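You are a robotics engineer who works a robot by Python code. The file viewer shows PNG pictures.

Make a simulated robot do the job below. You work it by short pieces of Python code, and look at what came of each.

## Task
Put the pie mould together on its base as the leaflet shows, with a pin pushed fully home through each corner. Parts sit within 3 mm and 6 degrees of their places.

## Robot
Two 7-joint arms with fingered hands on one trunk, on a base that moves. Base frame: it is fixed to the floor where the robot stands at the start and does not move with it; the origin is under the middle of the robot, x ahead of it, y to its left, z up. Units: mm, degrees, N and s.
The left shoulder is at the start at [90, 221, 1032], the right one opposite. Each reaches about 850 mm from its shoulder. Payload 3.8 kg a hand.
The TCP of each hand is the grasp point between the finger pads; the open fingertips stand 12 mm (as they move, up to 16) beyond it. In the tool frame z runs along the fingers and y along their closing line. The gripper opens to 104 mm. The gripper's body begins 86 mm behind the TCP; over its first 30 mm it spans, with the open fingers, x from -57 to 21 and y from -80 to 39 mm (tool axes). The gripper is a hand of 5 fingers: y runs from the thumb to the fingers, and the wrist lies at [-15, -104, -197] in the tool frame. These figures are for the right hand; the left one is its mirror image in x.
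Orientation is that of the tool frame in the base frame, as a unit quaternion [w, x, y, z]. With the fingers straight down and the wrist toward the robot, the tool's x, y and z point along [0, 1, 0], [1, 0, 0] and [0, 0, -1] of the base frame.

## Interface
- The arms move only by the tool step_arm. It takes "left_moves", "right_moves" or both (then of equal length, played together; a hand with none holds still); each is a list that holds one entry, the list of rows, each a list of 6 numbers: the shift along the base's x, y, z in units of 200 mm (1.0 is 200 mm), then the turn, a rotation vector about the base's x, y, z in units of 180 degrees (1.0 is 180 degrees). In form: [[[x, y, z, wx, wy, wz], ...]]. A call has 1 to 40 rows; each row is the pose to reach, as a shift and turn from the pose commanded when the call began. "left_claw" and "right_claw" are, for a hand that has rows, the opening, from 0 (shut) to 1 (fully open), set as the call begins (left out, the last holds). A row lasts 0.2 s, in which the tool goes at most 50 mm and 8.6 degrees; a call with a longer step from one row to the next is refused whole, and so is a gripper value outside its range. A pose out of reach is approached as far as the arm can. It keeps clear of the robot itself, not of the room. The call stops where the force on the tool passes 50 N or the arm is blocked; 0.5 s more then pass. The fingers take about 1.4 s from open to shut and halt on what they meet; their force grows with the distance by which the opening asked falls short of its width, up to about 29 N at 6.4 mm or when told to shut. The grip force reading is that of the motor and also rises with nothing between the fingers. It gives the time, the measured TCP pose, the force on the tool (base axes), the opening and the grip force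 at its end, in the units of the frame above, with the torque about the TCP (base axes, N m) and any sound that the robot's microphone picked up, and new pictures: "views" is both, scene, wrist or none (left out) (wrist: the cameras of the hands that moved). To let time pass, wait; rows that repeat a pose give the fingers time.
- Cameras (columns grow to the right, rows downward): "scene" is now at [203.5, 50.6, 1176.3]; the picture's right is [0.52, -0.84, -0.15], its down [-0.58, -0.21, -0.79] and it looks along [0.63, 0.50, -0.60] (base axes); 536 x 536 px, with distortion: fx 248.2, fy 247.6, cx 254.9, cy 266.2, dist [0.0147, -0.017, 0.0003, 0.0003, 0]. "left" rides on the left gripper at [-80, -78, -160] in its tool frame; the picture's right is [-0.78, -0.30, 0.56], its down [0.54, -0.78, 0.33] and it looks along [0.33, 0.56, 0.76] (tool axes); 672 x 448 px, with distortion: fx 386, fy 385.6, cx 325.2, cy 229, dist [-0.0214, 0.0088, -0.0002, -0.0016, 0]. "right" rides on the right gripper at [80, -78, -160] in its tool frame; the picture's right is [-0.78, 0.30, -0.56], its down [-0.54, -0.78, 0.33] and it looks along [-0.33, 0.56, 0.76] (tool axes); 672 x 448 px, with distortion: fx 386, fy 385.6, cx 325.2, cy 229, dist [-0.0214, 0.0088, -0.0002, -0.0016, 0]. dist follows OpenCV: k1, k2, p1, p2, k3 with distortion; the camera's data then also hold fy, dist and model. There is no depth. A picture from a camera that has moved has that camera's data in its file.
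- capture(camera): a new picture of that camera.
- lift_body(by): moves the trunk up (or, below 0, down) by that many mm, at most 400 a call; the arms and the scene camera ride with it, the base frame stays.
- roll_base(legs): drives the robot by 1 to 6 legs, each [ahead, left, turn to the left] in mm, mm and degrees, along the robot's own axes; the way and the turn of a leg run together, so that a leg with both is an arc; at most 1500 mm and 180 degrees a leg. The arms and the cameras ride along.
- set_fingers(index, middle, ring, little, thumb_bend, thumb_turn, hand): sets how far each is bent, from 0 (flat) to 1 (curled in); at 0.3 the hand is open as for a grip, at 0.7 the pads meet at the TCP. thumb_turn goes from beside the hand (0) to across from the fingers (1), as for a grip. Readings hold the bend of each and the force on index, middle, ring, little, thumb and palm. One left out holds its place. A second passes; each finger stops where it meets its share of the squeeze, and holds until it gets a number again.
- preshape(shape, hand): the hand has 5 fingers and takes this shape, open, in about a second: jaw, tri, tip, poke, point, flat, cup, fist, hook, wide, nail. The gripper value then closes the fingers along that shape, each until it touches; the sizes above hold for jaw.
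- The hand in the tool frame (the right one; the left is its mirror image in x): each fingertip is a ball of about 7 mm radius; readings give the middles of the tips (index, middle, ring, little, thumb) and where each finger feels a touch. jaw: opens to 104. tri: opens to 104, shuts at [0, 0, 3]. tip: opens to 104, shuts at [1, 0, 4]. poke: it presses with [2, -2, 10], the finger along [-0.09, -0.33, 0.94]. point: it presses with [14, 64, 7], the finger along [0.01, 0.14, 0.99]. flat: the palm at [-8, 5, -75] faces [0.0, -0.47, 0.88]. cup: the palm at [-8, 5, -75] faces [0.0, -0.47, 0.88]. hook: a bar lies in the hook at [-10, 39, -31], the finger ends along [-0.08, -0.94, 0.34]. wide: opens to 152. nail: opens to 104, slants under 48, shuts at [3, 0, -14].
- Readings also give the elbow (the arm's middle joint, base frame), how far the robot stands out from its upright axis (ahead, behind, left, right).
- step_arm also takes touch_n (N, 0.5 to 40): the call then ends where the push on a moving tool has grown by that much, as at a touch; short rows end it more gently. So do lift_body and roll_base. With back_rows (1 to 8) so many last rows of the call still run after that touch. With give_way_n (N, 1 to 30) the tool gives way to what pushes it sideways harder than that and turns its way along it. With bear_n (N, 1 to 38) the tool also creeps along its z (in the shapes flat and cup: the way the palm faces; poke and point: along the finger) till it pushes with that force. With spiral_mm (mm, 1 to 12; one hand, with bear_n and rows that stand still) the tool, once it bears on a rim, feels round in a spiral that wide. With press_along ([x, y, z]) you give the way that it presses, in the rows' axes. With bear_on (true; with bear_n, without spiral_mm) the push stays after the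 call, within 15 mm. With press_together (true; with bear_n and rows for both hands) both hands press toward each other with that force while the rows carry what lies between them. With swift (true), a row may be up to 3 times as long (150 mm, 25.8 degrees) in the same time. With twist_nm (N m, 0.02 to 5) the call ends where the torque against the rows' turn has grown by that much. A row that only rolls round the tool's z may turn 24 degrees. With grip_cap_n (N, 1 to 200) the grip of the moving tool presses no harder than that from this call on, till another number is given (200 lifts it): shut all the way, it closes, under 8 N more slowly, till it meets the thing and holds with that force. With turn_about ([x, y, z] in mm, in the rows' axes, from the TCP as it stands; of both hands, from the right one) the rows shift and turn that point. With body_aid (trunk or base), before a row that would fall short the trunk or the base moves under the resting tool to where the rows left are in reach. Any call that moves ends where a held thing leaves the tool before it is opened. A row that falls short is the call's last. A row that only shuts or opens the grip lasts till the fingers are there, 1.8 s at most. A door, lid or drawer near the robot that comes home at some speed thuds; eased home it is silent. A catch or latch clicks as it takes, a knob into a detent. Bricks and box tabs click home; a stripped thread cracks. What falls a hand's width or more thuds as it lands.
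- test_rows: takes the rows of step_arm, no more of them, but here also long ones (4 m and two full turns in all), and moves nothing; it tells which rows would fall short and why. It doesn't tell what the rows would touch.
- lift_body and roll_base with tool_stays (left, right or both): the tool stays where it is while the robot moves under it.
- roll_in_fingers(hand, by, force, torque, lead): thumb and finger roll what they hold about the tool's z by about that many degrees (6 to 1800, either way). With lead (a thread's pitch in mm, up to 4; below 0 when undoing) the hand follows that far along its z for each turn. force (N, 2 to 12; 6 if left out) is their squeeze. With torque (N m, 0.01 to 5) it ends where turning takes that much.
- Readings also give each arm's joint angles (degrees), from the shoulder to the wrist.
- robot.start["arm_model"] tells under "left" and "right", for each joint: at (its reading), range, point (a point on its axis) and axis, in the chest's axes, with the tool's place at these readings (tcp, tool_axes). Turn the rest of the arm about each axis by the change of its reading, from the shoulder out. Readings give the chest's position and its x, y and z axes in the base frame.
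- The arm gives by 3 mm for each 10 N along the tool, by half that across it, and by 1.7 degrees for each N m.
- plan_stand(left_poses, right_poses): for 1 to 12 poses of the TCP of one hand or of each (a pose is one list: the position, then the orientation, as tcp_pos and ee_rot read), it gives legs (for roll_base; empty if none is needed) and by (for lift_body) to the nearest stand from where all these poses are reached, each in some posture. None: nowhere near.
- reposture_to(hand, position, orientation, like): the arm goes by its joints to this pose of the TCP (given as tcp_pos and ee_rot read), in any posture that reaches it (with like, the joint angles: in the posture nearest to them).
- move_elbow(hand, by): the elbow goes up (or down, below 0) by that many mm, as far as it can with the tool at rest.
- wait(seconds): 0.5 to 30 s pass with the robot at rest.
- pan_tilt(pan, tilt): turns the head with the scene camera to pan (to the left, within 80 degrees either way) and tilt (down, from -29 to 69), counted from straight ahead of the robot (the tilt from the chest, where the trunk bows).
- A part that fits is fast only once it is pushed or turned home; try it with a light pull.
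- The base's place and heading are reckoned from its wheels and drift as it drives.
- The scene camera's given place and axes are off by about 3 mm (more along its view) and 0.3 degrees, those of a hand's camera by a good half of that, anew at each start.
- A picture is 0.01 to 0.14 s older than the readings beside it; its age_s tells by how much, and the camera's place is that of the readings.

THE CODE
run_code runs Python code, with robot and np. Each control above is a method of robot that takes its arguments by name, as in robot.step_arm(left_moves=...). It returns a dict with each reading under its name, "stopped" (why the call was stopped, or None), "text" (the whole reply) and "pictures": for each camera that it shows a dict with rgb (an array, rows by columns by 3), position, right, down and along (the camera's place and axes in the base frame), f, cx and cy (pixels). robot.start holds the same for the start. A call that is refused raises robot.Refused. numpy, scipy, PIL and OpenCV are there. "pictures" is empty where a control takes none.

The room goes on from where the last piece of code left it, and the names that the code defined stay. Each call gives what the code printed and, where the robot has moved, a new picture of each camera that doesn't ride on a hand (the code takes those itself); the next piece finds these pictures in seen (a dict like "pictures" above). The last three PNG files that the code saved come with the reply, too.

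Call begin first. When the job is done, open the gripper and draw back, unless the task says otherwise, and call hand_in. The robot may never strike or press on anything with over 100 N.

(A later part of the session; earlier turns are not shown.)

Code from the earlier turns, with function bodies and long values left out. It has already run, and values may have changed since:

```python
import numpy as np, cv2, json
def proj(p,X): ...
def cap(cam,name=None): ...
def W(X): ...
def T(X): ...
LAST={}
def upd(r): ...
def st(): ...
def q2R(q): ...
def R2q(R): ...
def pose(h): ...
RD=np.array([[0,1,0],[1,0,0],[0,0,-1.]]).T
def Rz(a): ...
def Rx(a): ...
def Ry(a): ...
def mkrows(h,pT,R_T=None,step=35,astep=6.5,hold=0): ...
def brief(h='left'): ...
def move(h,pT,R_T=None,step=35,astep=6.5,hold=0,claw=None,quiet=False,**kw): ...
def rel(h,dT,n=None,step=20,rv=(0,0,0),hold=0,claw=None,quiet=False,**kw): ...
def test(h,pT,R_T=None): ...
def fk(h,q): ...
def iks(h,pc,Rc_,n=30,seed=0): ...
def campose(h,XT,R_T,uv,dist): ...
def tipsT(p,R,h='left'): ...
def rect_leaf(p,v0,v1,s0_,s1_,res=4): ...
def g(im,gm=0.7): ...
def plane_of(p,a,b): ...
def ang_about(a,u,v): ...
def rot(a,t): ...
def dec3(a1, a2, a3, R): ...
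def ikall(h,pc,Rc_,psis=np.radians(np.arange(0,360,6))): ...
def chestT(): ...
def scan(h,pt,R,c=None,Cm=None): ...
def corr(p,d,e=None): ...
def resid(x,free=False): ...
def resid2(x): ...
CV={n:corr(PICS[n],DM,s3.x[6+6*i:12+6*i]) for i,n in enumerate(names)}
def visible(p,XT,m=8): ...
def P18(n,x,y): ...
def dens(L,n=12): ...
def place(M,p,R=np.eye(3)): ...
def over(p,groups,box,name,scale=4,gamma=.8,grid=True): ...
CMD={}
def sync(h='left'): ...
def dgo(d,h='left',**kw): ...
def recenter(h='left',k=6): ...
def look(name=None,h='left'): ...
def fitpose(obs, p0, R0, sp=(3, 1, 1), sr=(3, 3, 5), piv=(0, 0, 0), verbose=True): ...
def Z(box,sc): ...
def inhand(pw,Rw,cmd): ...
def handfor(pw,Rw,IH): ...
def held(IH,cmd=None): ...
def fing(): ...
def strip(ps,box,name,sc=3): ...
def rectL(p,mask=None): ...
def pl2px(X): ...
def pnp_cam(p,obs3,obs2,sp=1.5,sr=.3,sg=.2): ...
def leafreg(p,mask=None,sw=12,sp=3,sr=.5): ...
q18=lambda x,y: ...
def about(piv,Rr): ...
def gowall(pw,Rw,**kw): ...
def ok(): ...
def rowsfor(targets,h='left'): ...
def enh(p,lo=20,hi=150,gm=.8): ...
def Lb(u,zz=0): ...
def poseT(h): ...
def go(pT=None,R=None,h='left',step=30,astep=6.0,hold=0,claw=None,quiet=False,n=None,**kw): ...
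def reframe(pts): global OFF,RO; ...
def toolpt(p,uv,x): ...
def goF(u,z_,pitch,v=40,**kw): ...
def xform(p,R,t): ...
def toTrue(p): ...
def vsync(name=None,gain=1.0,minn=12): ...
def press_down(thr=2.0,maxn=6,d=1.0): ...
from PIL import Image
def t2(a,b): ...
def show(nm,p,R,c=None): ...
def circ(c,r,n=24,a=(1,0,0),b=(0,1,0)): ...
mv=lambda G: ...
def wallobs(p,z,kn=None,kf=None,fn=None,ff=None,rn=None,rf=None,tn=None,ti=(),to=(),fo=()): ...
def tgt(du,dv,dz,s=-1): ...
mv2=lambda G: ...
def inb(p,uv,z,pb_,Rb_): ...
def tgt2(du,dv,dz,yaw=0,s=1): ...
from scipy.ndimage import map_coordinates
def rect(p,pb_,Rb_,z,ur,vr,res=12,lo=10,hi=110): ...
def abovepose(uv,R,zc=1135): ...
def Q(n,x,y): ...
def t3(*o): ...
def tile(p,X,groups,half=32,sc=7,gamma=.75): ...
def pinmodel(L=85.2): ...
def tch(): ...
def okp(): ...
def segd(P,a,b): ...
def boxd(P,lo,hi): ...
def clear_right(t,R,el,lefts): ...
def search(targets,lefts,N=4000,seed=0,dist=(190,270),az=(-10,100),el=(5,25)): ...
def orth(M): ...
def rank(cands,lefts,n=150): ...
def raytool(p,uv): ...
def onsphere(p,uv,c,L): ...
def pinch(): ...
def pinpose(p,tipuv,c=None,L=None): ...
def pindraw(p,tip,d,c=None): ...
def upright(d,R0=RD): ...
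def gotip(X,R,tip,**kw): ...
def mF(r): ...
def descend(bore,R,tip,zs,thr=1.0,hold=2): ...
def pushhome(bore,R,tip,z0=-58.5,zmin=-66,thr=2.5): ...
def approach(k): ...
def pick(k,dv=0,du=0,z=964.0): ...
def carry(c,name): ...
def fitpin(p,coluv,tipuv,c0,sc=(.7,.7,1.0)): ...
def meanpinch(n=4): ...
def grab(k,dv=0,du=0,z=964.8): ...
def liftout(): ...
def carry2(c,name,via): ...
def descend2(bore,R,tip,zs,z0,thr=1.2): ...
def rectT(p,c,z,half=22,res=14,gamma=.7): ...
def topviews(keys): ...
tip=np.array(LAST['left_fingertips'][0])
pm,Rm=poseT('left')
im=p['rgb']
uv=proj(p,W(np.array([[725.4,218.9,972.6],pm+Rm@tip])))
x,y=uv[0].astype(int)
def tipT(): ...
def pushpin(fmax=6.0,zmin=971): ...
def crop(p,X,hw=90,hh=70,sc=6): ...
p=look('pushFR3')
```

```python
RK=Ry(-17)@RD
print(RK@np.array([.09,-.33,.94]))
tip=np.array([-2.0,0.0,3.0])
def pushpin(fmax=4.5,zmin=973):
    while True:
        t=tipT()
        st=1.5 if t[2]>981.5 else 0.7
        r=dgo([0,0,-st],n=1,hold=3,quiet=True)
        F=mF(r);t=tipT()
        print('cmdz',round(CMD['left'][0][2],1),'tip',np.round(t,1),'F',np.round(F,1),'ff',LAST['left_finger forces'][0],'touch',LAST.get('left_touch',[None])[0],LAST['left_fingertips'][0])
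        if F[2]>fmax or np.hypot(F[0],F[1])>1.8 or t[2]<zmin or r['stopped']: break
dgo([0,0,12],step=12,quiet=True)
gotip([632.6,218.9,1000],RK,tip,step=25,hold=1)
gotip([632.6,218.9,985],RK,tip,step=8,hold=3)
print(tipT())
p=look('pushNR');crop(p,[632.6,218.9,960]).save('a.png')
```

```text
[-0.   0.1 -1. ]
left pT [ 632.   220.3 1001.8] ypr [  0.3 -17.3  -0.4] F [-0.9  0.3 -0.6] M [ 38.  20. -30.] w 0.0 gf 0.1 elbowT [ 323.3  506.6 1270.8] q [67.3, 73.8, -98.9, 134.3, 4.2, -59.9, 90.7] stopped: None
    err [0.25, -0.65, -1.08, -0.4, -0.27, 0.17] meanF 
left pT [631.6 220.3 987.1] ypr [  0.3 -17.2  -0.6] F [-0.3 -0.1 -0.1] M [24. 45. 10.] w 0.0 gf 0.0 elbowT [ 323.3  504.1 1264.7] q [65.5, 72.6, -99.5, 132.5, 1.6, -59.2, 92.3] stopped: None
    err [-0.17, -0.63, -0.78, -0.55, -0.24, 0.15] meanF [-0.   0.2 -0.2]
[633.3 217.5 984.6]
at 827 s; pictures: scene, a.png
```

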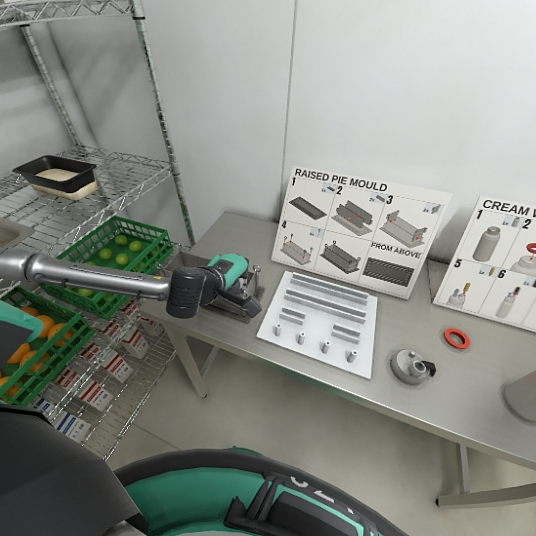

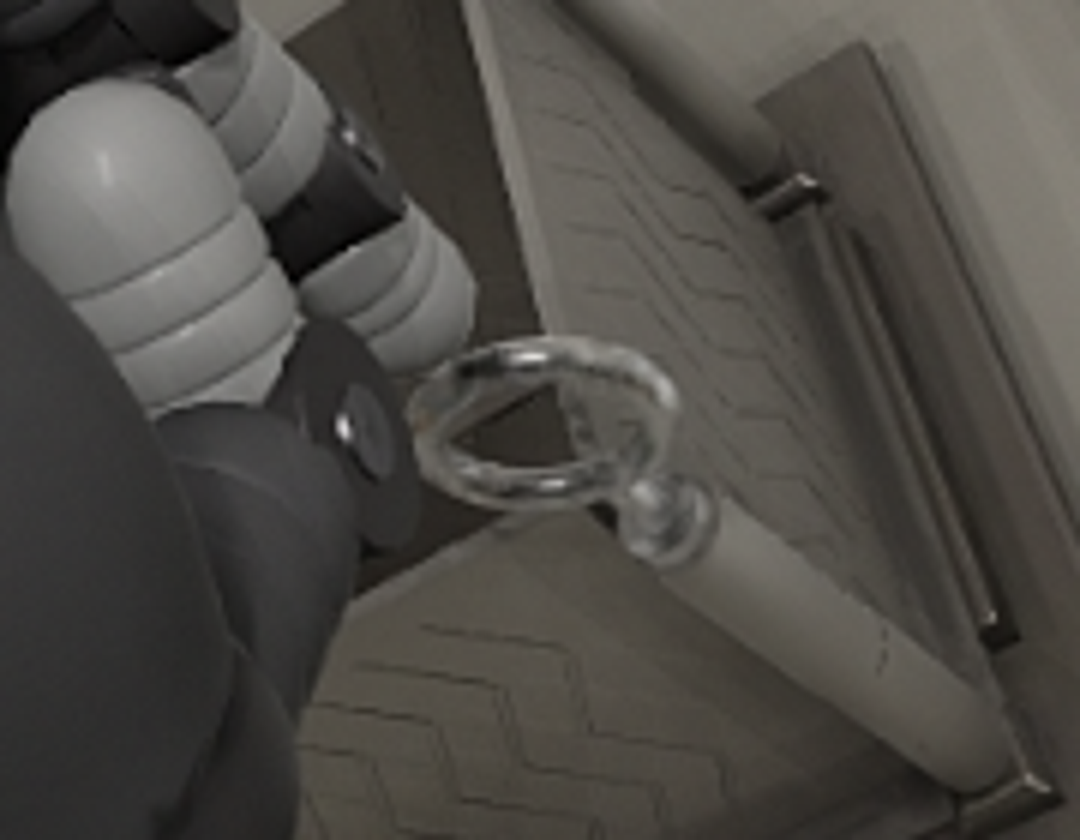

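```python
dgo([-0.3,0.7,0],hold=1,quiet=True)
pushpin()
p=look('pushNR2');crop(p,[632.6,218.9,960]).save('a.png')
dgo([0,0,14],step=3.5,hold=2)
```

```text
cmdz 986.4 tip [633.7 218.8 982.9] F [-0.  -0.1  0.1] ff 0.1 touch [-1.4, -7.1, 5.5] [-2.8, 0.9, 2.9]
cmdz 984.9 tip [632.9 218.7 982.4] F [0.1 0.1 0.1] ff 0.1 touch [-1.4, -7.1, 5.5] [-2.8, 0.9, 2.9]
cmdz 983.4 tip [634.3 218.4 981. ] F [ 0.1 -0.1 -0.1] ff 0.0 touch [-1.4, -7.1, 5.5] [-2.8, 0.9, 2.9]
cmdz 982.7 tip [634.2 219.2 979.5] F [0.1 0.  0.2] ff 0.2 touch [-1.4, -7.1, 5.5] [-2.8, 0.9, 2.9]
cmdz 982.0 tip [634.2 219.2 979.5] F [-0.2  0.6  0.3] ff 0.1 touch [-1.4, -7.1, 5.5] [-2.8, 0.9, 2.9]
cmdz 981.3 tip [633.4 219.  978.1] F [-0.3 -0.2  1.5] ff 1.2 touch [-2.6, -1.2, 8.5] [-2.3, 0.3, 2.8]
cmdz 980.6 tip [633.3 218.8 977.6] F [-0.3 -0.1  2.2] ff 2.4 touch [-3.6, -1.2, 7.7] [-2.3, 0.3, 2.8]
cmdz 979.9 tip [632.2 218.9 977.1] F [ 0.1 -0.   3.1] ff 2.9 touch [-2.6, -1.8, 8.5] [-1.6, -0.7, 3.3]
cmdz 979.2 tip [632.2 218.9 977. ] F [0.  0.1 3. ] ff 3.2 touch [-3.0, -1.8, 8.1] [-1.6, -0.7, 3.3]
cmdz 978.5 tip [633.9 218.8 978.6] F [0.2 0.1 4.4] ff 3.7 touch [-1.8, -0.3, 8.2] [-2.3, 1.4, 2.9]
cmdz 977.8 tip [625.3 216.4 975.7] F [ 0.5 -0.1  3.3] ff 2.1 touch [-4.6, -9.7, 4.1] [-4.5, -7.1, 0.7]
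cmdz 977.1 tip [625.2 217.5 976.1] F [0.8 0.1 2.6] ff 2.5 touch [-3.5, -11.5, 3.4] [-3.7, -7.4, -0.4]
cmdz 976.4 tip [624.6 216.  976.8] F [0.4 0.2 3.1] ff 2.6 touch [-4.0, -12.1, 3.6] [-5.1, -7.6, -1.5]
cmdz 975.7 tip [629.6 219.1 972.4] F [0.4 0.2 0.3] ff 0.4 touch [-1.8, -9.3, 2.3] [-2.3, -2.7, 1.9]
left pT [631.7 221.1 989.4] ypr [  0.2 -17.3  -0.4] F [ 0.4 -0.  -1.4] M [  1. -32.   0.] w 0.0 gf 0.0 elbowT [ 323.1  506.9 1264.9] q [65.0, 72.9, -98.7, 132.8, 1.8, -59.3, 91.9] stopped: None
    err [0.27, -0.53, -0.28, -0.38, -0.26, 0.08] meanF [0.  0.5 0.1]
at 842 s; pictures: scene, a.png
```

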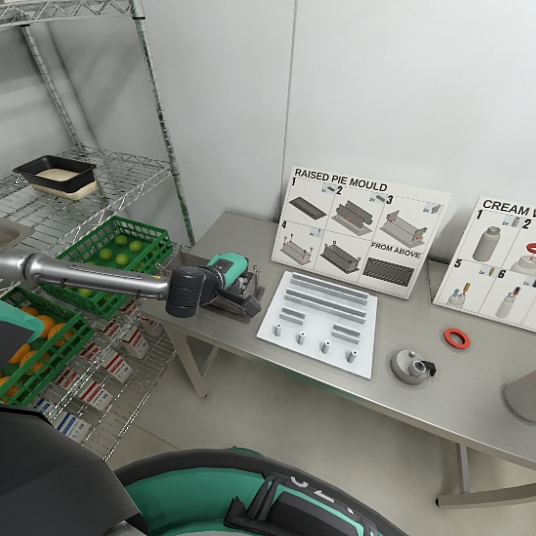

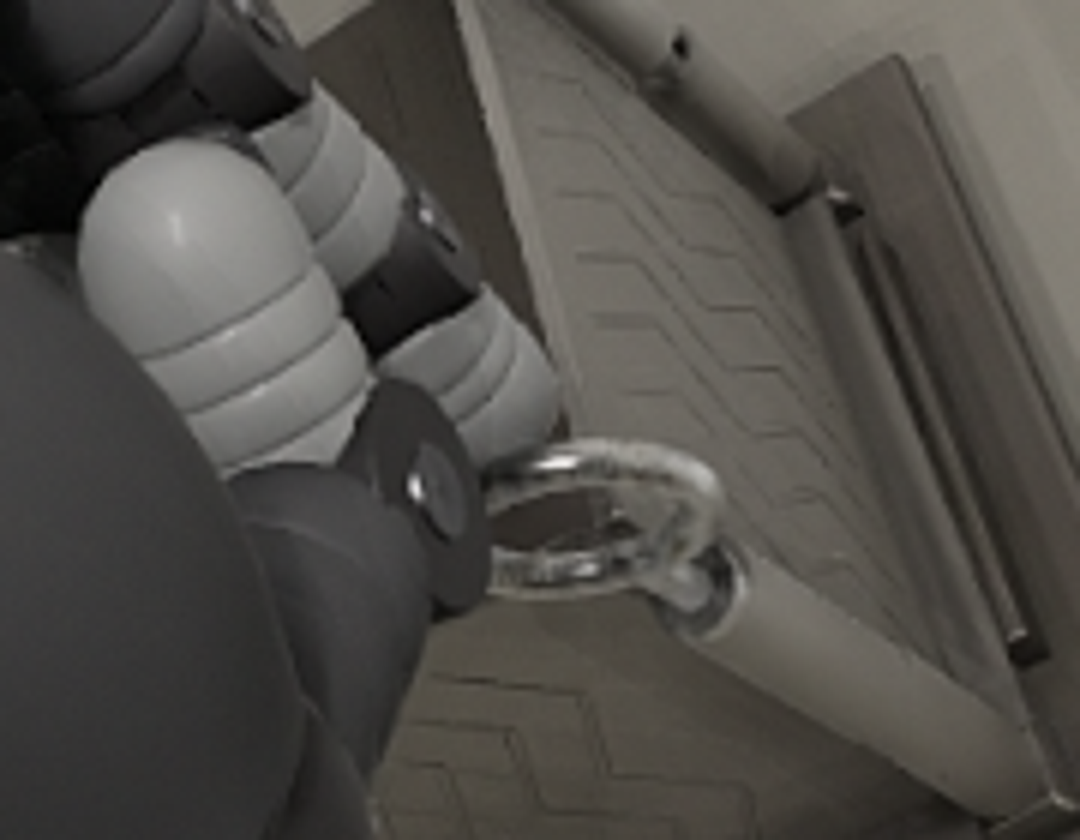

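```python
p=look('pushNR3');crop(p,[660,218.9,930],hw=130,hh=110,sc=4).save('a.png')
crop(CV['pushNR'],[660,218.9,930],hw=130,hh=110,sc=4).save('b.png')
crop(CV['pushNR2'],[660,218.9,930],hw=130,hh=110,sc=4).save('c.png')
```

```text
at 842 s; pictures: a.png, b.png, c.png
```

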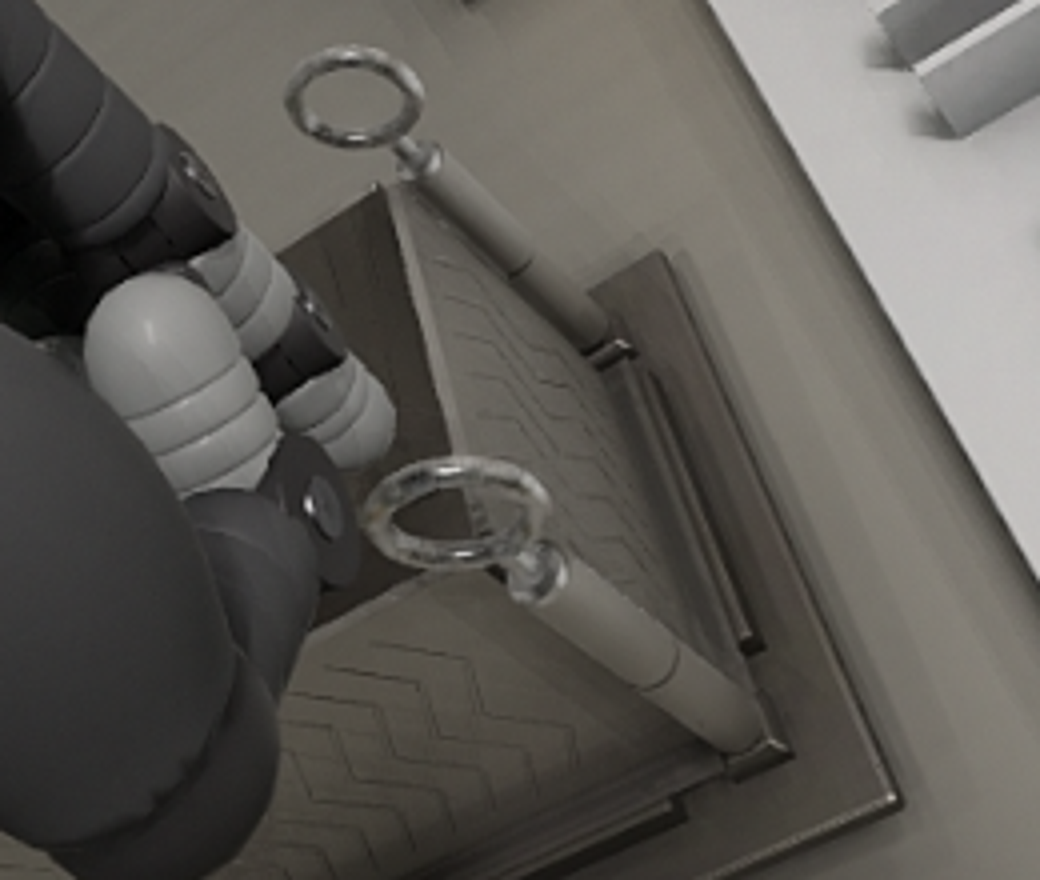

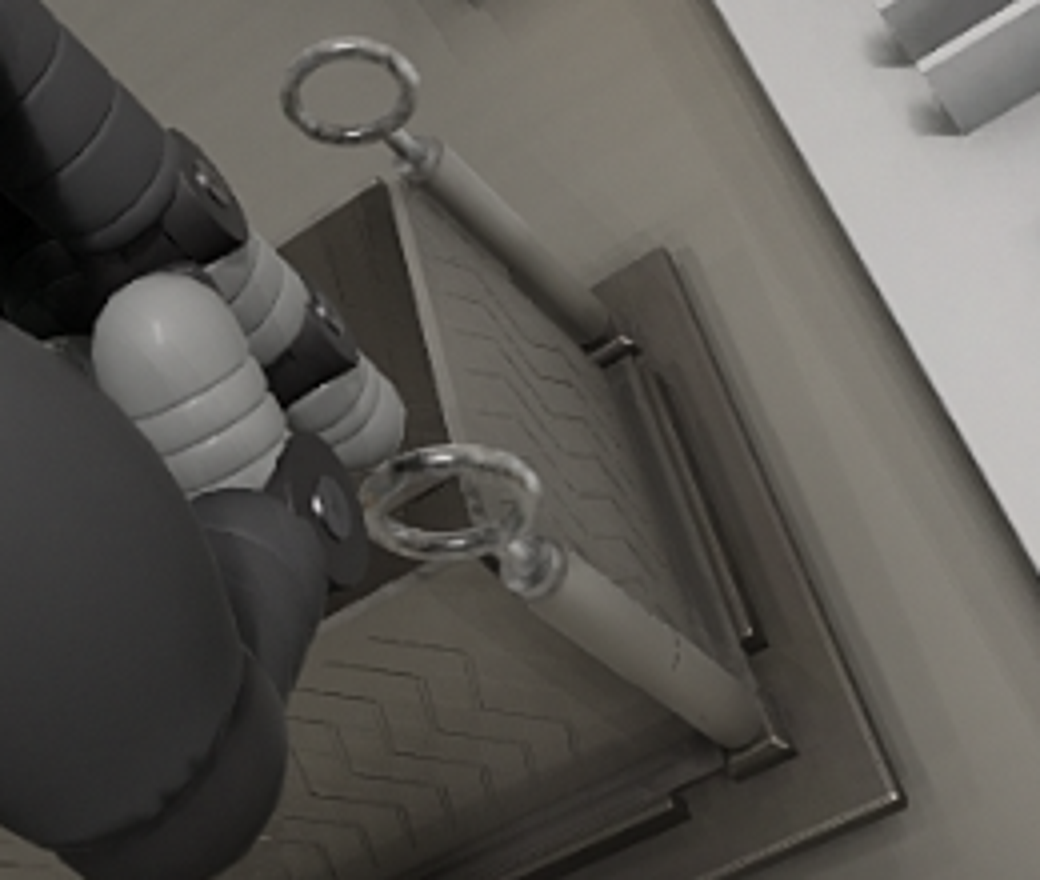

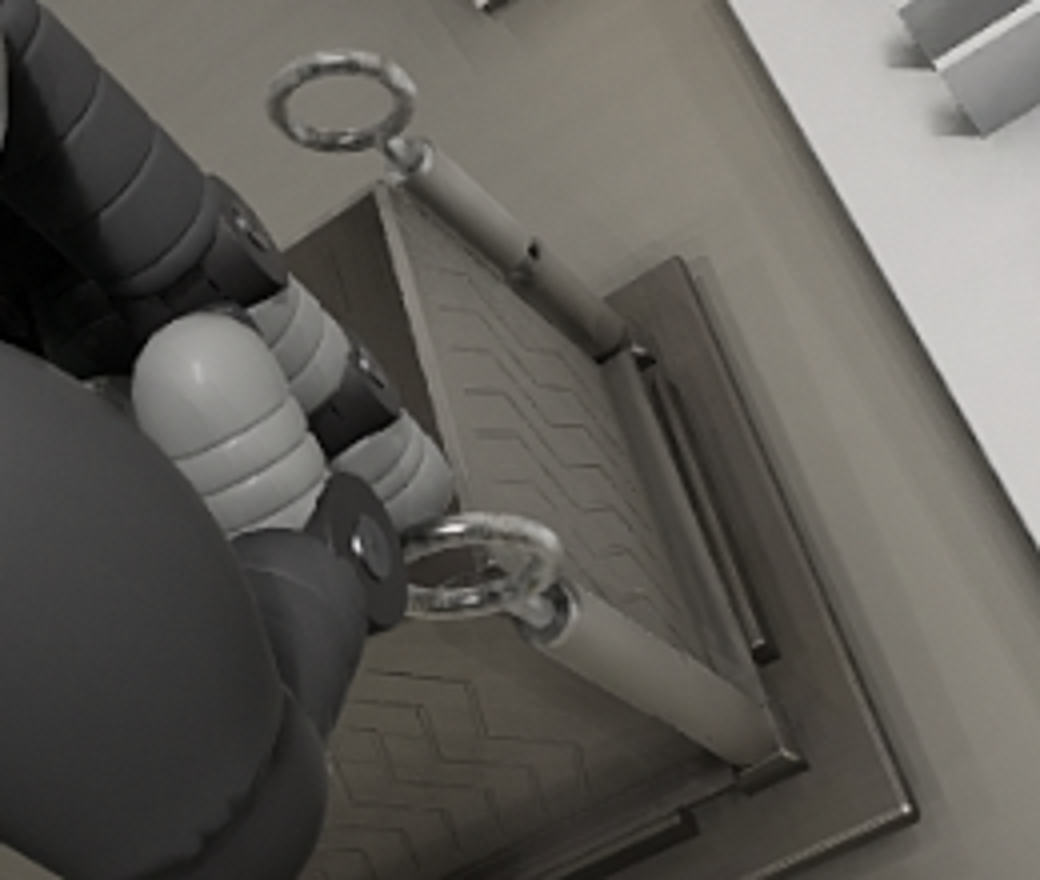

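```python
def rectV(p,v,u0,u1,z0,z1,res=7,gamma=.7):
    U,Z=np.meshgrid(np.arange(u0,u1,1/res),np.arange(z1,z0,-1/res))
    uv=proj(p,W(np.c_[U.ravel(),np.full(U.size,v),Z.ravel()]))
    im=np.dstack([map_coordinates(p['rgb'][...,k].astype(float),[uv[:,1],uv[:,0]],order=3,mode='constant').reshape(U.shape) for k in range(3)])
    return (255*np.clip(im/255,0,1)**gamma).astype(np.uint8).copy()
# same pose as before for a like-for-like picture
gotip([632.6,218.9,985],RK,tip,step=8,hold=3)
p=look('pushNR4')
A=crop(CV['pushNR'],[670,218.9,915],hw=80,hh=90,sc=5);B=crop(p,[670,218.9,915],hw=80,hh=90,sc=5)
Image.fromarray((255*(np.hstack([np.array(A),np.array(B)])/255)**.7).astype(np.uint8)).save('a.png')
dgo([0,0,15],step=8,quiet=True)
```

```text
left pT [632.4 221.5 986.9] ypr [  0.2 -17.1  -0.4] F [-0.3 -0.1 -0.7] M [-10.   3. -20.] w 0.0 gf 0.1 elbowT [ 324.2  502.2 1261.1] q [64.8, 72.6, -98.8, 132.4, 1.6, -59.3, 92.1] stopped: None
    err [0.72, 0.57, -0.99, -0.36, -0.1, 0.09] meanF [-0.   0.3  0.3]
at 844 s; pictures: scene, a.png
```

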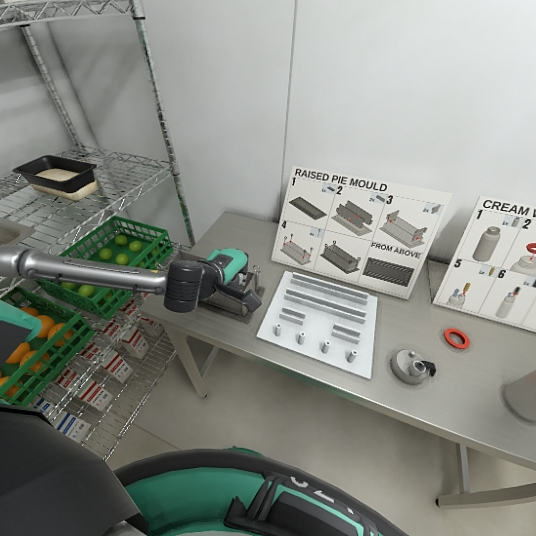

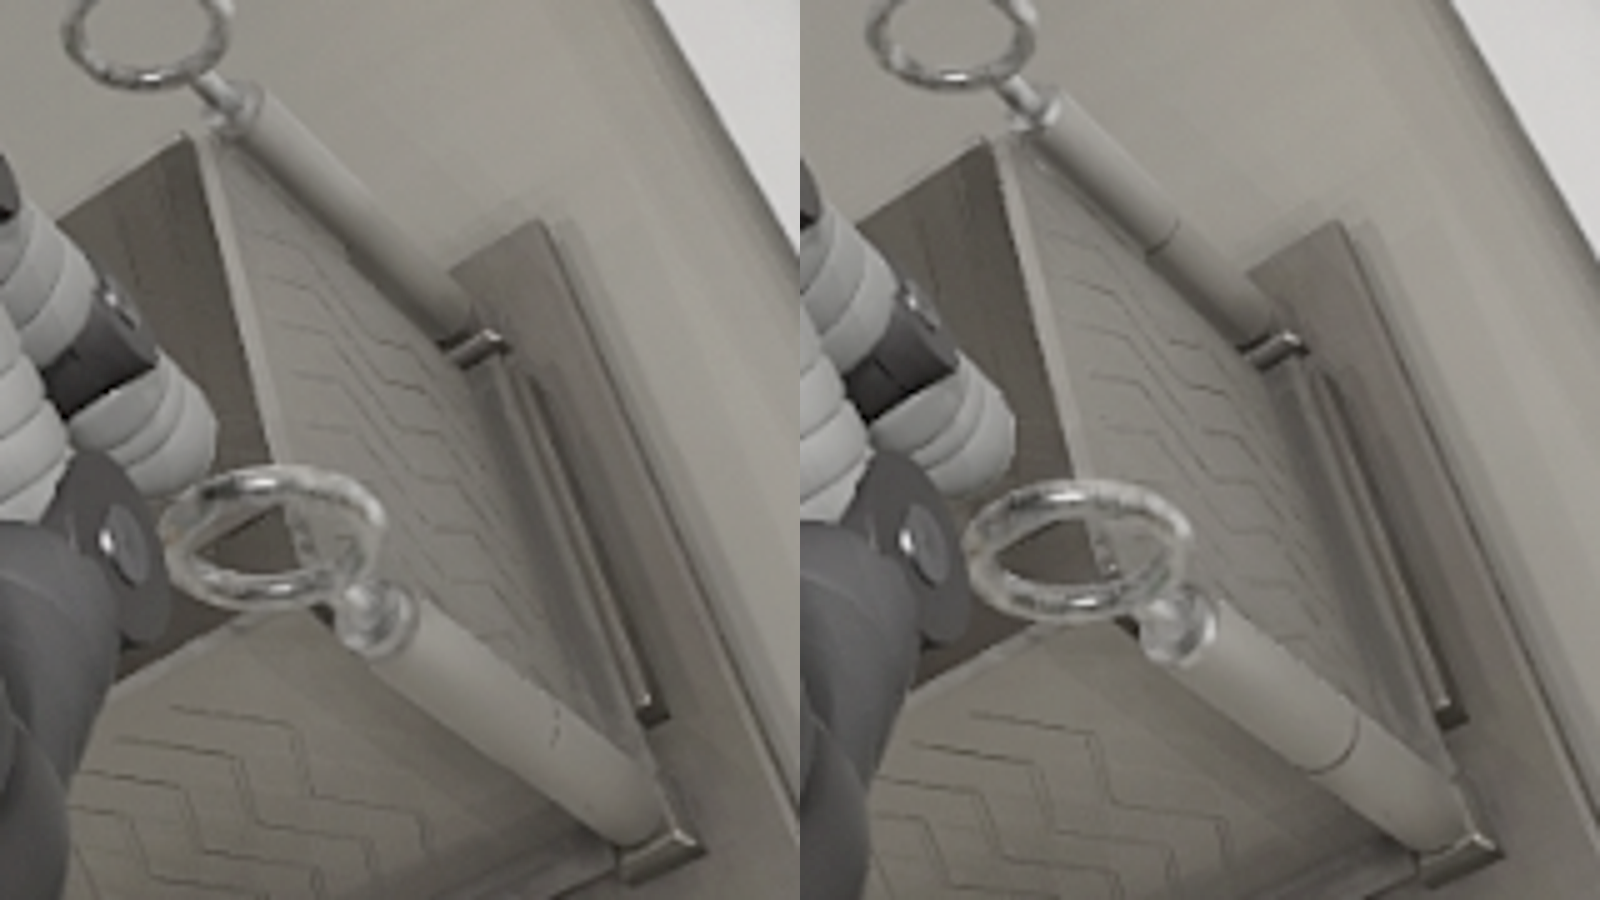

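```python
def pushpin(fmax=1.9,zmin=976):
    while True:
        t=tipT()
        st=1.5 if t[2]>981.8 else 0.7
        r=dgo([0,0,-st],n=1,hold=3,quiet=True)
        F=mF(r);t=tipT()
        print('cmdz',round(CMD['left'][0][2],1),'tip',np.round(t,1),'F',np.round(F,1),'ff',LAST['left_finger forces'][0],'touch',LAST.get('left_touch',[None])[0],LAST['left_fingertips'][0])
        if F[2]>fmax or np.hypot(F[0],F[1])>1.3 or t[2]<zmin or r['stopped']: break
tip=np.array(LAST['left_fingertips'][0]);print(tip)
tip=np.array([-2.3,0.6,3.0])
gotip([632.6,218.9,1005],RD,tip,step=25,quiet=True)
gotip([630.3,471.6,1005],RD,tip,step=25,hold=1)
gotip([630.3,471.6,985],RD,tip,step=8,hold=3)
print(tipT())
p=look('pushNL');crop(p,[630.3,471.6,950]).save('a.png')
```

```text
[-2.7  1.6  3.4]
left pT [ 629.1  472.5 1008.3] ypr [ 0.2 -0.5 -0. ] F [-0.4  0.4  0.2] M [ 16. -15.  30.] w 0.0 gf 0.1 elbowT [ 216.7  530.4 1315.6] q [72.3, 96.7, -91.2, 108.7, 71.9, -34.6, 21.4] stopped: None
    err [-0.61, -1.42, 0.3, 0.0, -0.54, 0.2] meanF 
left pT [631.2 473.8 987.8] ypr [ 0.2 -0.5 -0. ] F [-0.6  0.1  0.2] M [ -3. -10. -10.] w 0.0 gf 0.1 elbowT [ 223.9  530.6 1312.5] q [70.5, 95.2, -92.7, 107.2, 69.6, -31.7, 23.3] stopped: None
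    err [1.46, -0.07, -0.2, 0.0, -0.54, 0.2] meanF [ 0.1 -0.3  0.2]
[632.8 471.1 984.4]
at 849 s; pictures: scene, a.png
```

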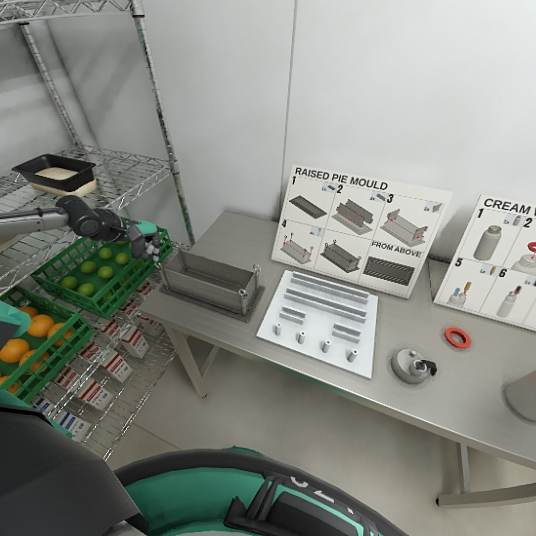

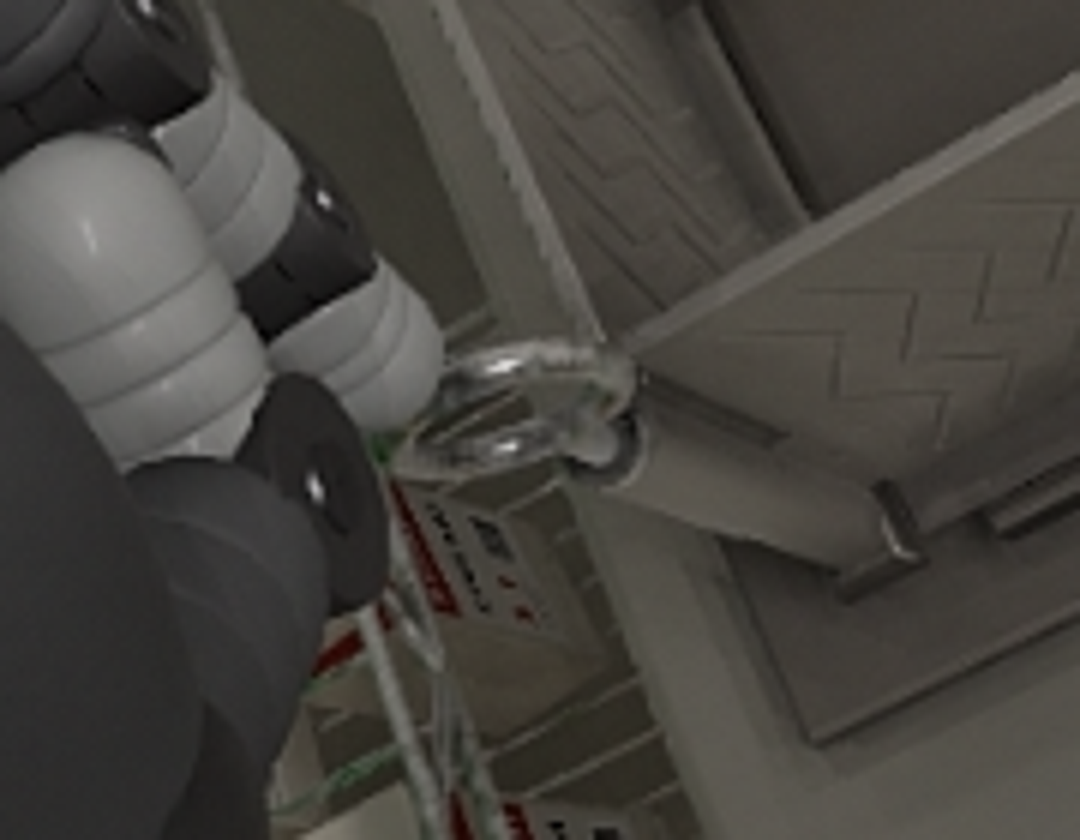

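```python
dgo([-0.8,0,0],hold=1,quiet=True)
pushpin()
dgo([0,0,20],step=5,hold=0,quiet=True)
gotip([721.8,471.3,1000],RD,tip,step=25,hold=1)
gotip([721.8,471.3,985],RD,tip,step=8,hold=3)
print(tipT())
p=look('pushFL');crop(p,[722,471.6,950]).save('a.png')
```

```text
cmdz 986.5 tip [631.2 471.3 982.2] F [ 0.2 -0.1  0.1] ff 0.0 touch [-1.8, -9.3, 2.3] [-2.7, 1.6, 3.4]
cmdz 985.0 tip [631.5 471.4 980.2] F [ 0.3  0.5 -0.4] ff 0.0 touch [-1.8, -9.3, 2.3] [-2.7, 1.6, 3.4]
cmdz 984.3 tip [631.9 471.7 981.2] F [-0.  -0.1  0. ] ff 0.1 touch [-1.8, -9.3, 2.3] [-2.7, 1.6, 3.4]
cmdz 983.6 tip [631.9 471.7 980.7] F [ 0.   0.1 -0.4] ff 0.0 touch [-1.8, -9.3, 2.3] [-2.7, 1.6, 3.4]
cmdz 982.9 tip [631.2 470.9 978.6] F [ 0.2 -0.2  0.3] ff 0.6 touch [-2.4, -0.1, 10.4] [-2.7, 1.6, 3.4]
cmdz 982.2 tip [631.3 470.9 978.7] F [-0.   0.2 -0. ] ff 0.4 touch [-3.0, 0.4, 10.3] [-2.7, 1.6, 3.4]
cmdz 981.5 tip [630.3 470.6 978.3] F [0.1 0.2 1.8] ff 1.7 touch [-3.0, -0.3, 8.8] [-2.7, 1.6, 3.4]
cmdz 980.8 tip [628.6 471.9 978.4] F [0.1 0.  2.2] ff 2.5 touch [-3.2, -0.2, 9.3] [-1.3, -0.2, 3.0]
left pT [ 721.2  473.4 1002.8] ypr [ 0.2 -0.4 -0.1] F [ 0.7 -0.6 -0.7] M [10. -3. 40.] w 0.0 gf 0.1 elbowT [ 304.   514.5 1293.7] q [71.4, 78.8, -87.2, 88.7, 76.4, -37.2, 16.3] stopped: None
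    err [0.01, -0.18, -0.15, -0.14, -0.35, 0.2] meanF 
left pT [722.3 473.4 987.5] ypr [ 0.2 -0.4 -0.1] F [-0.3  0.4 -0.8] M [ -3. -10.   0.] w 0.0 gf 0.0 elbowT [ 309.   513.4 1289.7] q [69.8, 77.9, -87.8, 87.5, 75.9, -35.1, 16.5] stopped: None
    err [1.14, -0.22, -0.45, -0.14, -0.35, 0.2] meanF [-0.5 -0.1  0.1]
[723.1 470.7 984.6]
at 860 s; pictures: scene, a.png
```

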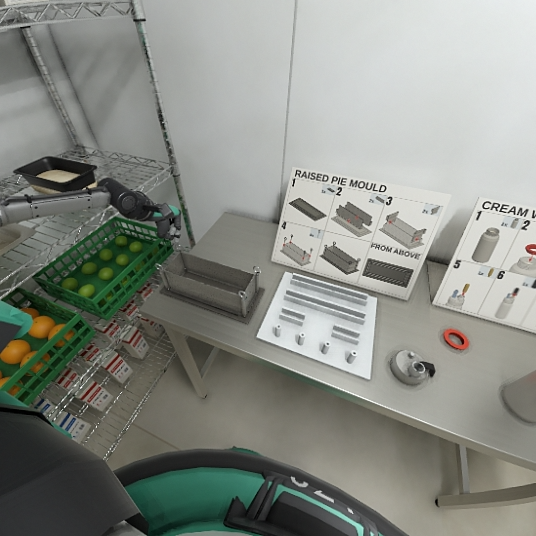

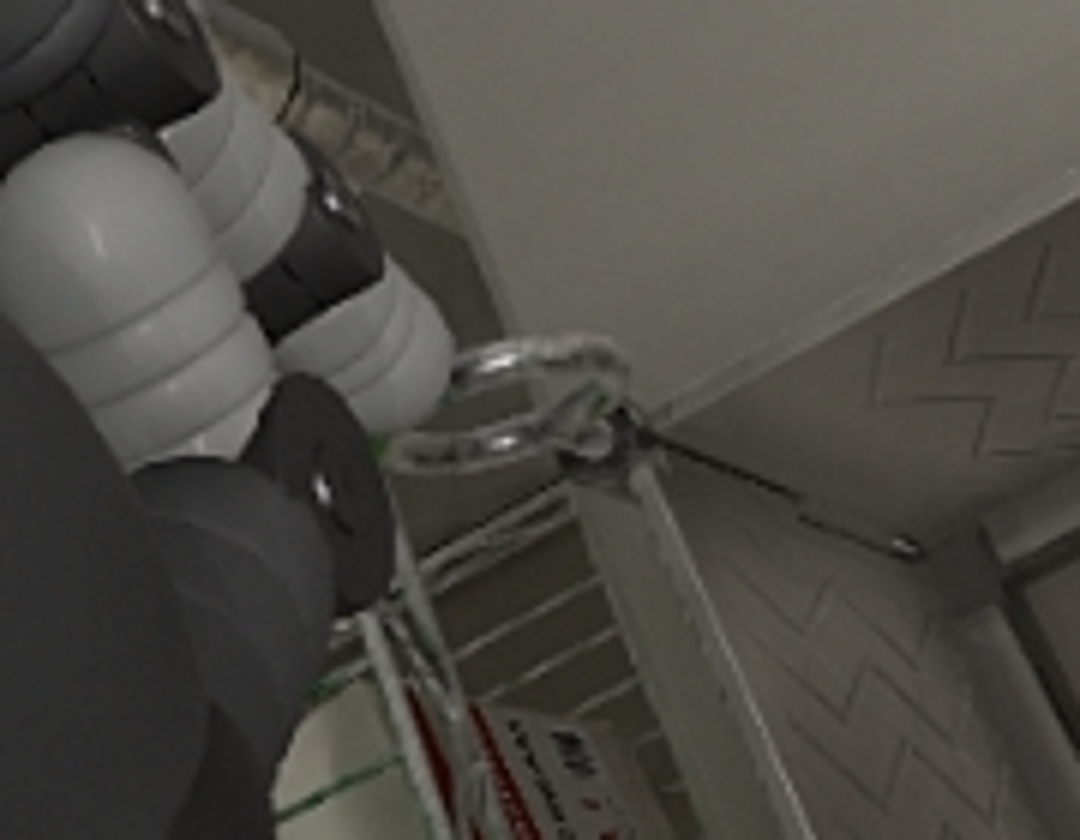

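```python
pushpin()
dgo([0,0,20],step=5,hold=0,quiet=True)
dgo([0,0,40],step=20,hold=1,quiet=True)
r=upd(robot.preshape(shape='tip',hand='left'))
go(None,None,claw=0.22,hold=6,grip_cap_n=3.5);fing()
topviews(['FL','NL','NR','FR'])
brief()
```

```text
cmdz 986.5 tip [722.6 472.5 983.3] F [-0.3 -0.3 -0. ] ff 0.0 touch [-3.2, -0.2, 9.3] [-2.7, 0.7, 3.0]
cmdz 985.0 tip [723.4 470.5 981.8] F [0.1 0.2 0.2] ff 0.0 touch [-3.2, -0.2, 9.3] [-2.7, 0.7, 3.0]
cmdz 984.3 tip [723.1 471.4 982. ] F [-0.   0.1  0. ] ff 0.1 touch [-3.2, -0.2, 9.3] [-2.7, 0.7, 3.0]
cmdz 982.8 tip [723.6 470.7 981.2] F [ 0.2 -0.1  0.4] ff 0.1 touch [-3.2, -0.2, 9.3] [-2.7, 0.7, 3.0]
cmdz 982.1 tip [722.5 470.8 977.6] F [0.1 0.1 1. ] ff 1.2 touch [-3.5, -1.5, 9.1] [-2.1, 0.0, 2.7]
cmdz 981.4 tip [722.6 470.7 977.6] F [0.1 0.1 0.7] ff 1.0 touch [-2.8, 0.8, 9.1] [-2.1, 0.0, 2.7]
cmdz 980.7 tip [726.  470.8 977.5] F [-0.1 -0.2  2.3] ff 2.8 touch [-2.7, 2.9, 9.0] [-1.9, 3.3, 2.6]
left pT [ 721.   474.5 1040.2] ypr [ 0.2 -0.4 -0.1] F [ 0.1 -0.4 -0.4] M [ 13. -25.  10.] w 21.3 gf 0.1 elbowT [ 294.1  520.2 1303.2] q [73.0, 80.7, -83.6, 91.0, 77.8, -42.5, 15.1] stopped: None
    err [-0.25, 0.94, -0.45, -0.14, -0.35, 0.2] meanF [ 0.1 -0.1 -0. ]
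   tips [[-0.1, 19.5, 3.5], [9.3, -3.3, -48.4], [24.1, -6.6, -55.2], [37.0, -7.8, -61.8], [0.9, -19.3, 2.9]] F [0.0, 0.0, 0.0, 0.0, 0.0, 0.0] w 21.3 bend [0.6, 0.93, 0.95, 0.96, 0.62, 1.0]
left pT [ 821.4  275.2 1005.4] ypr [-14.8  -0.3  -0. ] F [-0.1 -0.9  0.7] M [-18. -26. -10.] w 21.2 gf 0.1 elbowT [ 422.6  438.6 1260.6] q [72.1, 49.4, -81.9, 76.7, 69.4, -45.1, 16.9] stopped: None
at 881 s; pictures: scene, tops.png
```

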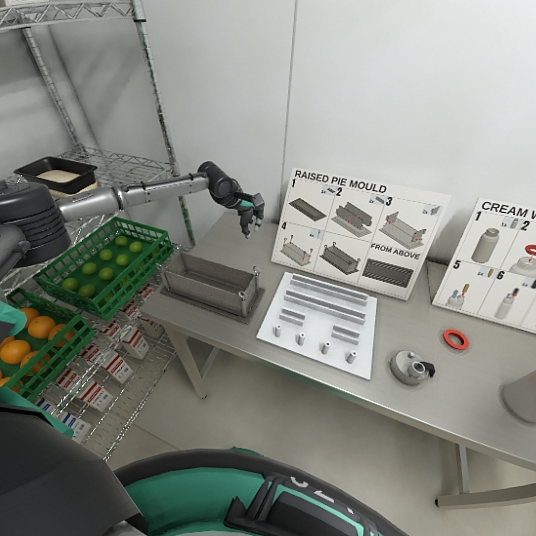

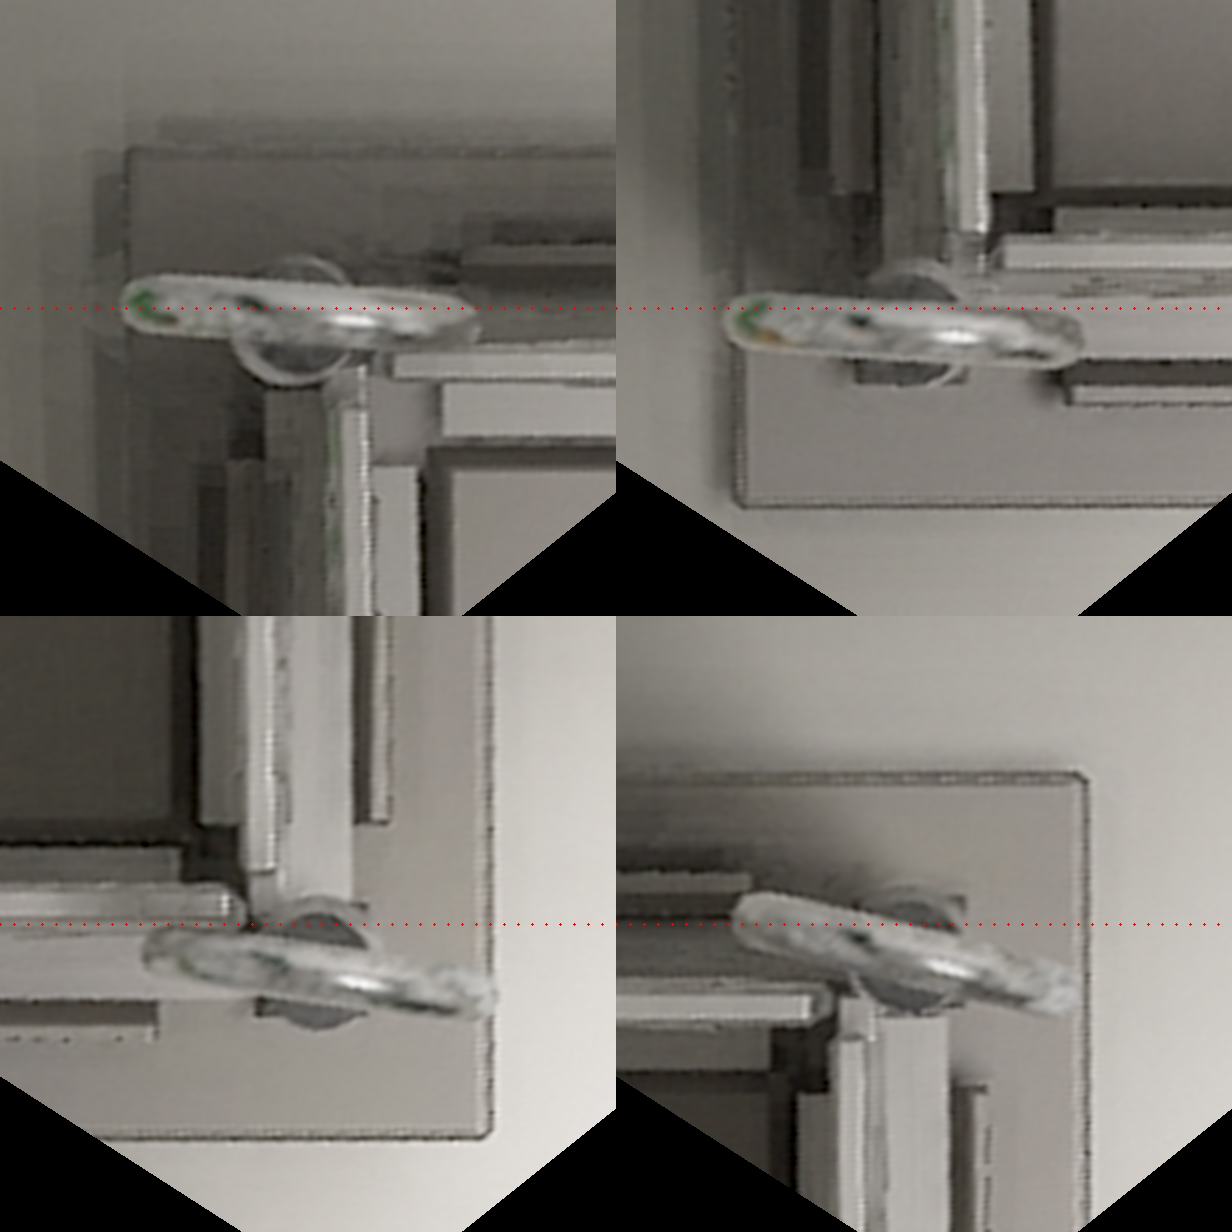

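```python
R0=Rz(-7)@RD
go([724.8,219.4,1003],R0,step=25,hold=1,quiet=True)
go([724.8,219.4,974],R0,step=8,hold=3)
go(None,None,claw=0,hold=12,grip_cap_n=3.5);tch()
c=meanpinch(3)
p=look('turnFR');crop(p,[725,219,960]).save('a.png')
```

```text
left pT [726.7 220.6 973.7] ypr [-6.9 -0.4 -0.1] F [-0.4 -1.1  1.1] M [ 27.  54. -20.] w 21.2 gf 0.0 elbowT [ 389.1  466.2 1246.9] q [66.8, 57.6, -85.5, 104.4, 43.5, -52.0, 54.2] stopped: None
    err [1.92, 1.19, -0.27, -0.16, -0.34, 0.09] meanF [-0.3  0.1 -0.2]
left pT [726.7 220.5 973.6] ypr [-6.9 -0.4 -0.1] F [-0.6  0.4  0.1] M [ 3. 10.  0.] w 0.2 gf 3.7 elbowT [ 389.1  466.2 1246.9] q [66.8, 57.6, -85.5, 104.4, 43.5, -52.0, 54.2] stopped: None
    err [1.89, 1.09, -0.37, -0.16, -0.34, 0.09] meanF [-0.  -0.2  0.1]
   touch [[-0.8, -0.4, 2.7], None, None, None, [-0.9, -5.0, 3.6]] F 5.1 5.2 tips [-1.7, 4.4, 4.1] [-0.5, -10.4, 2.7]
   pinch [-1.1 -2.8  2.4  5. ]
at 889 s; pictures: scene, a.png
```

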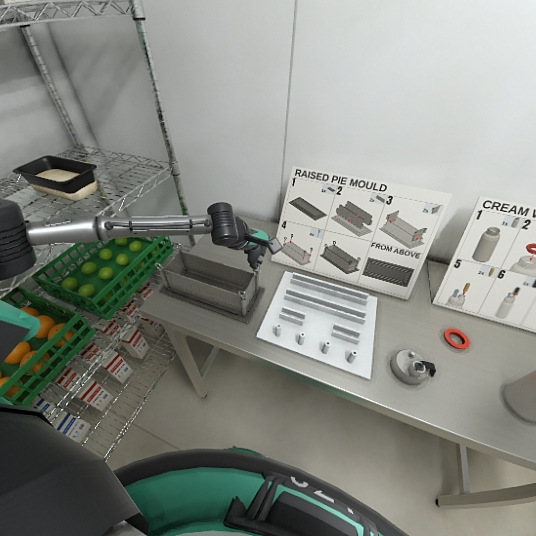

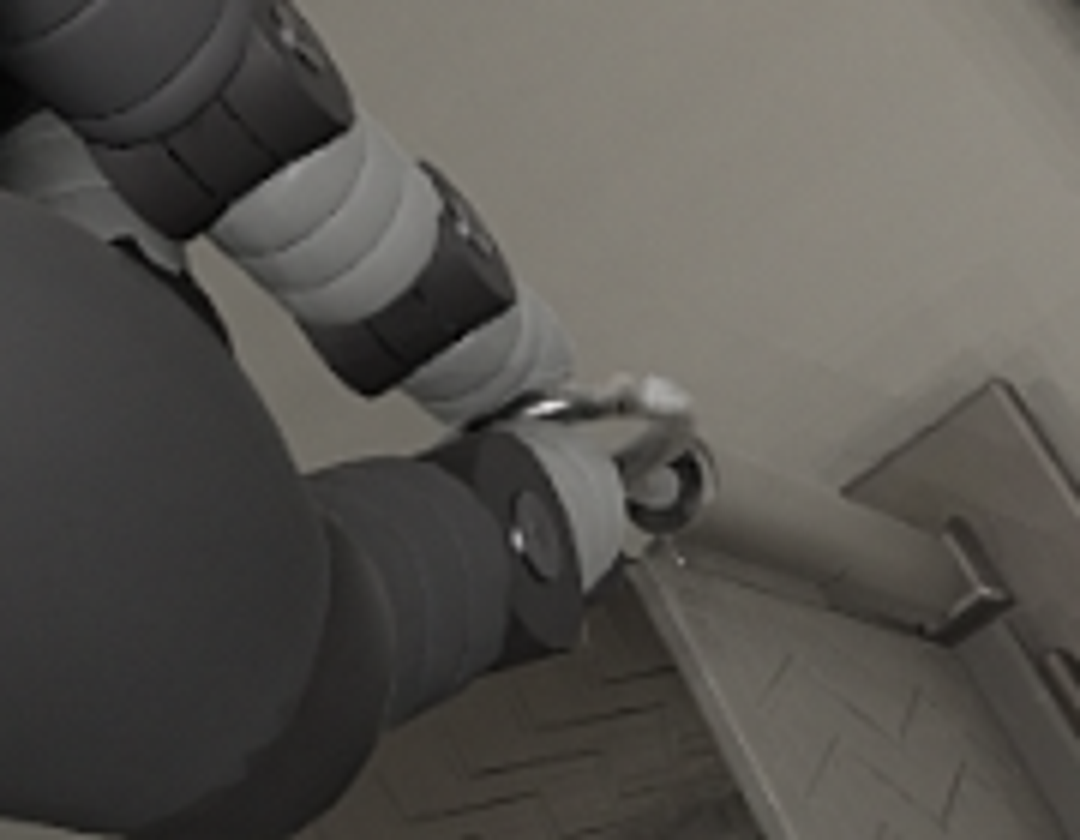

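```python
def turnring(c,deg):
    p0,R0=CMD['left'];X=p0+R0@c;R1=Rz(deg)@R0
    r=go(X-R1@c,R1,astep=2.0,hold=3);tch()
    r=go(None,None,claw=0.2,hold=6,quiet=True)
    dgo([0,0,30],step=6,hold=0,quiet=True)
turnring(c,13)
topviews(['FR'])
```

```text
left pT [724.4 219.6 973.9] ypr [ 5.8 -0.2 -0.4] F [-0.3  0.2 -0.3] M [-24. -45.  40.] w 0.2 gf 3.6 elbowT [ 396.7  458.1 1240.6] q [65.6, 54.9, -84.9, 105.1, 36.8, -61.4, 69.5] stopped: None
    err [-0.12, -0.42, -0.07, -0.35, -0.26, -0.2] meanF [0.2 0.2 0.2]
   touch [[-1.1, 0.5, 3.0], None, None, None, [-1.0, -3.7, 1.8]] F 5.0 5.1 tips [-1.7, 4.4, 4.1] [-0.5, -10.4, 2.7]
at 897 s; pictures: scene, tops.png
```

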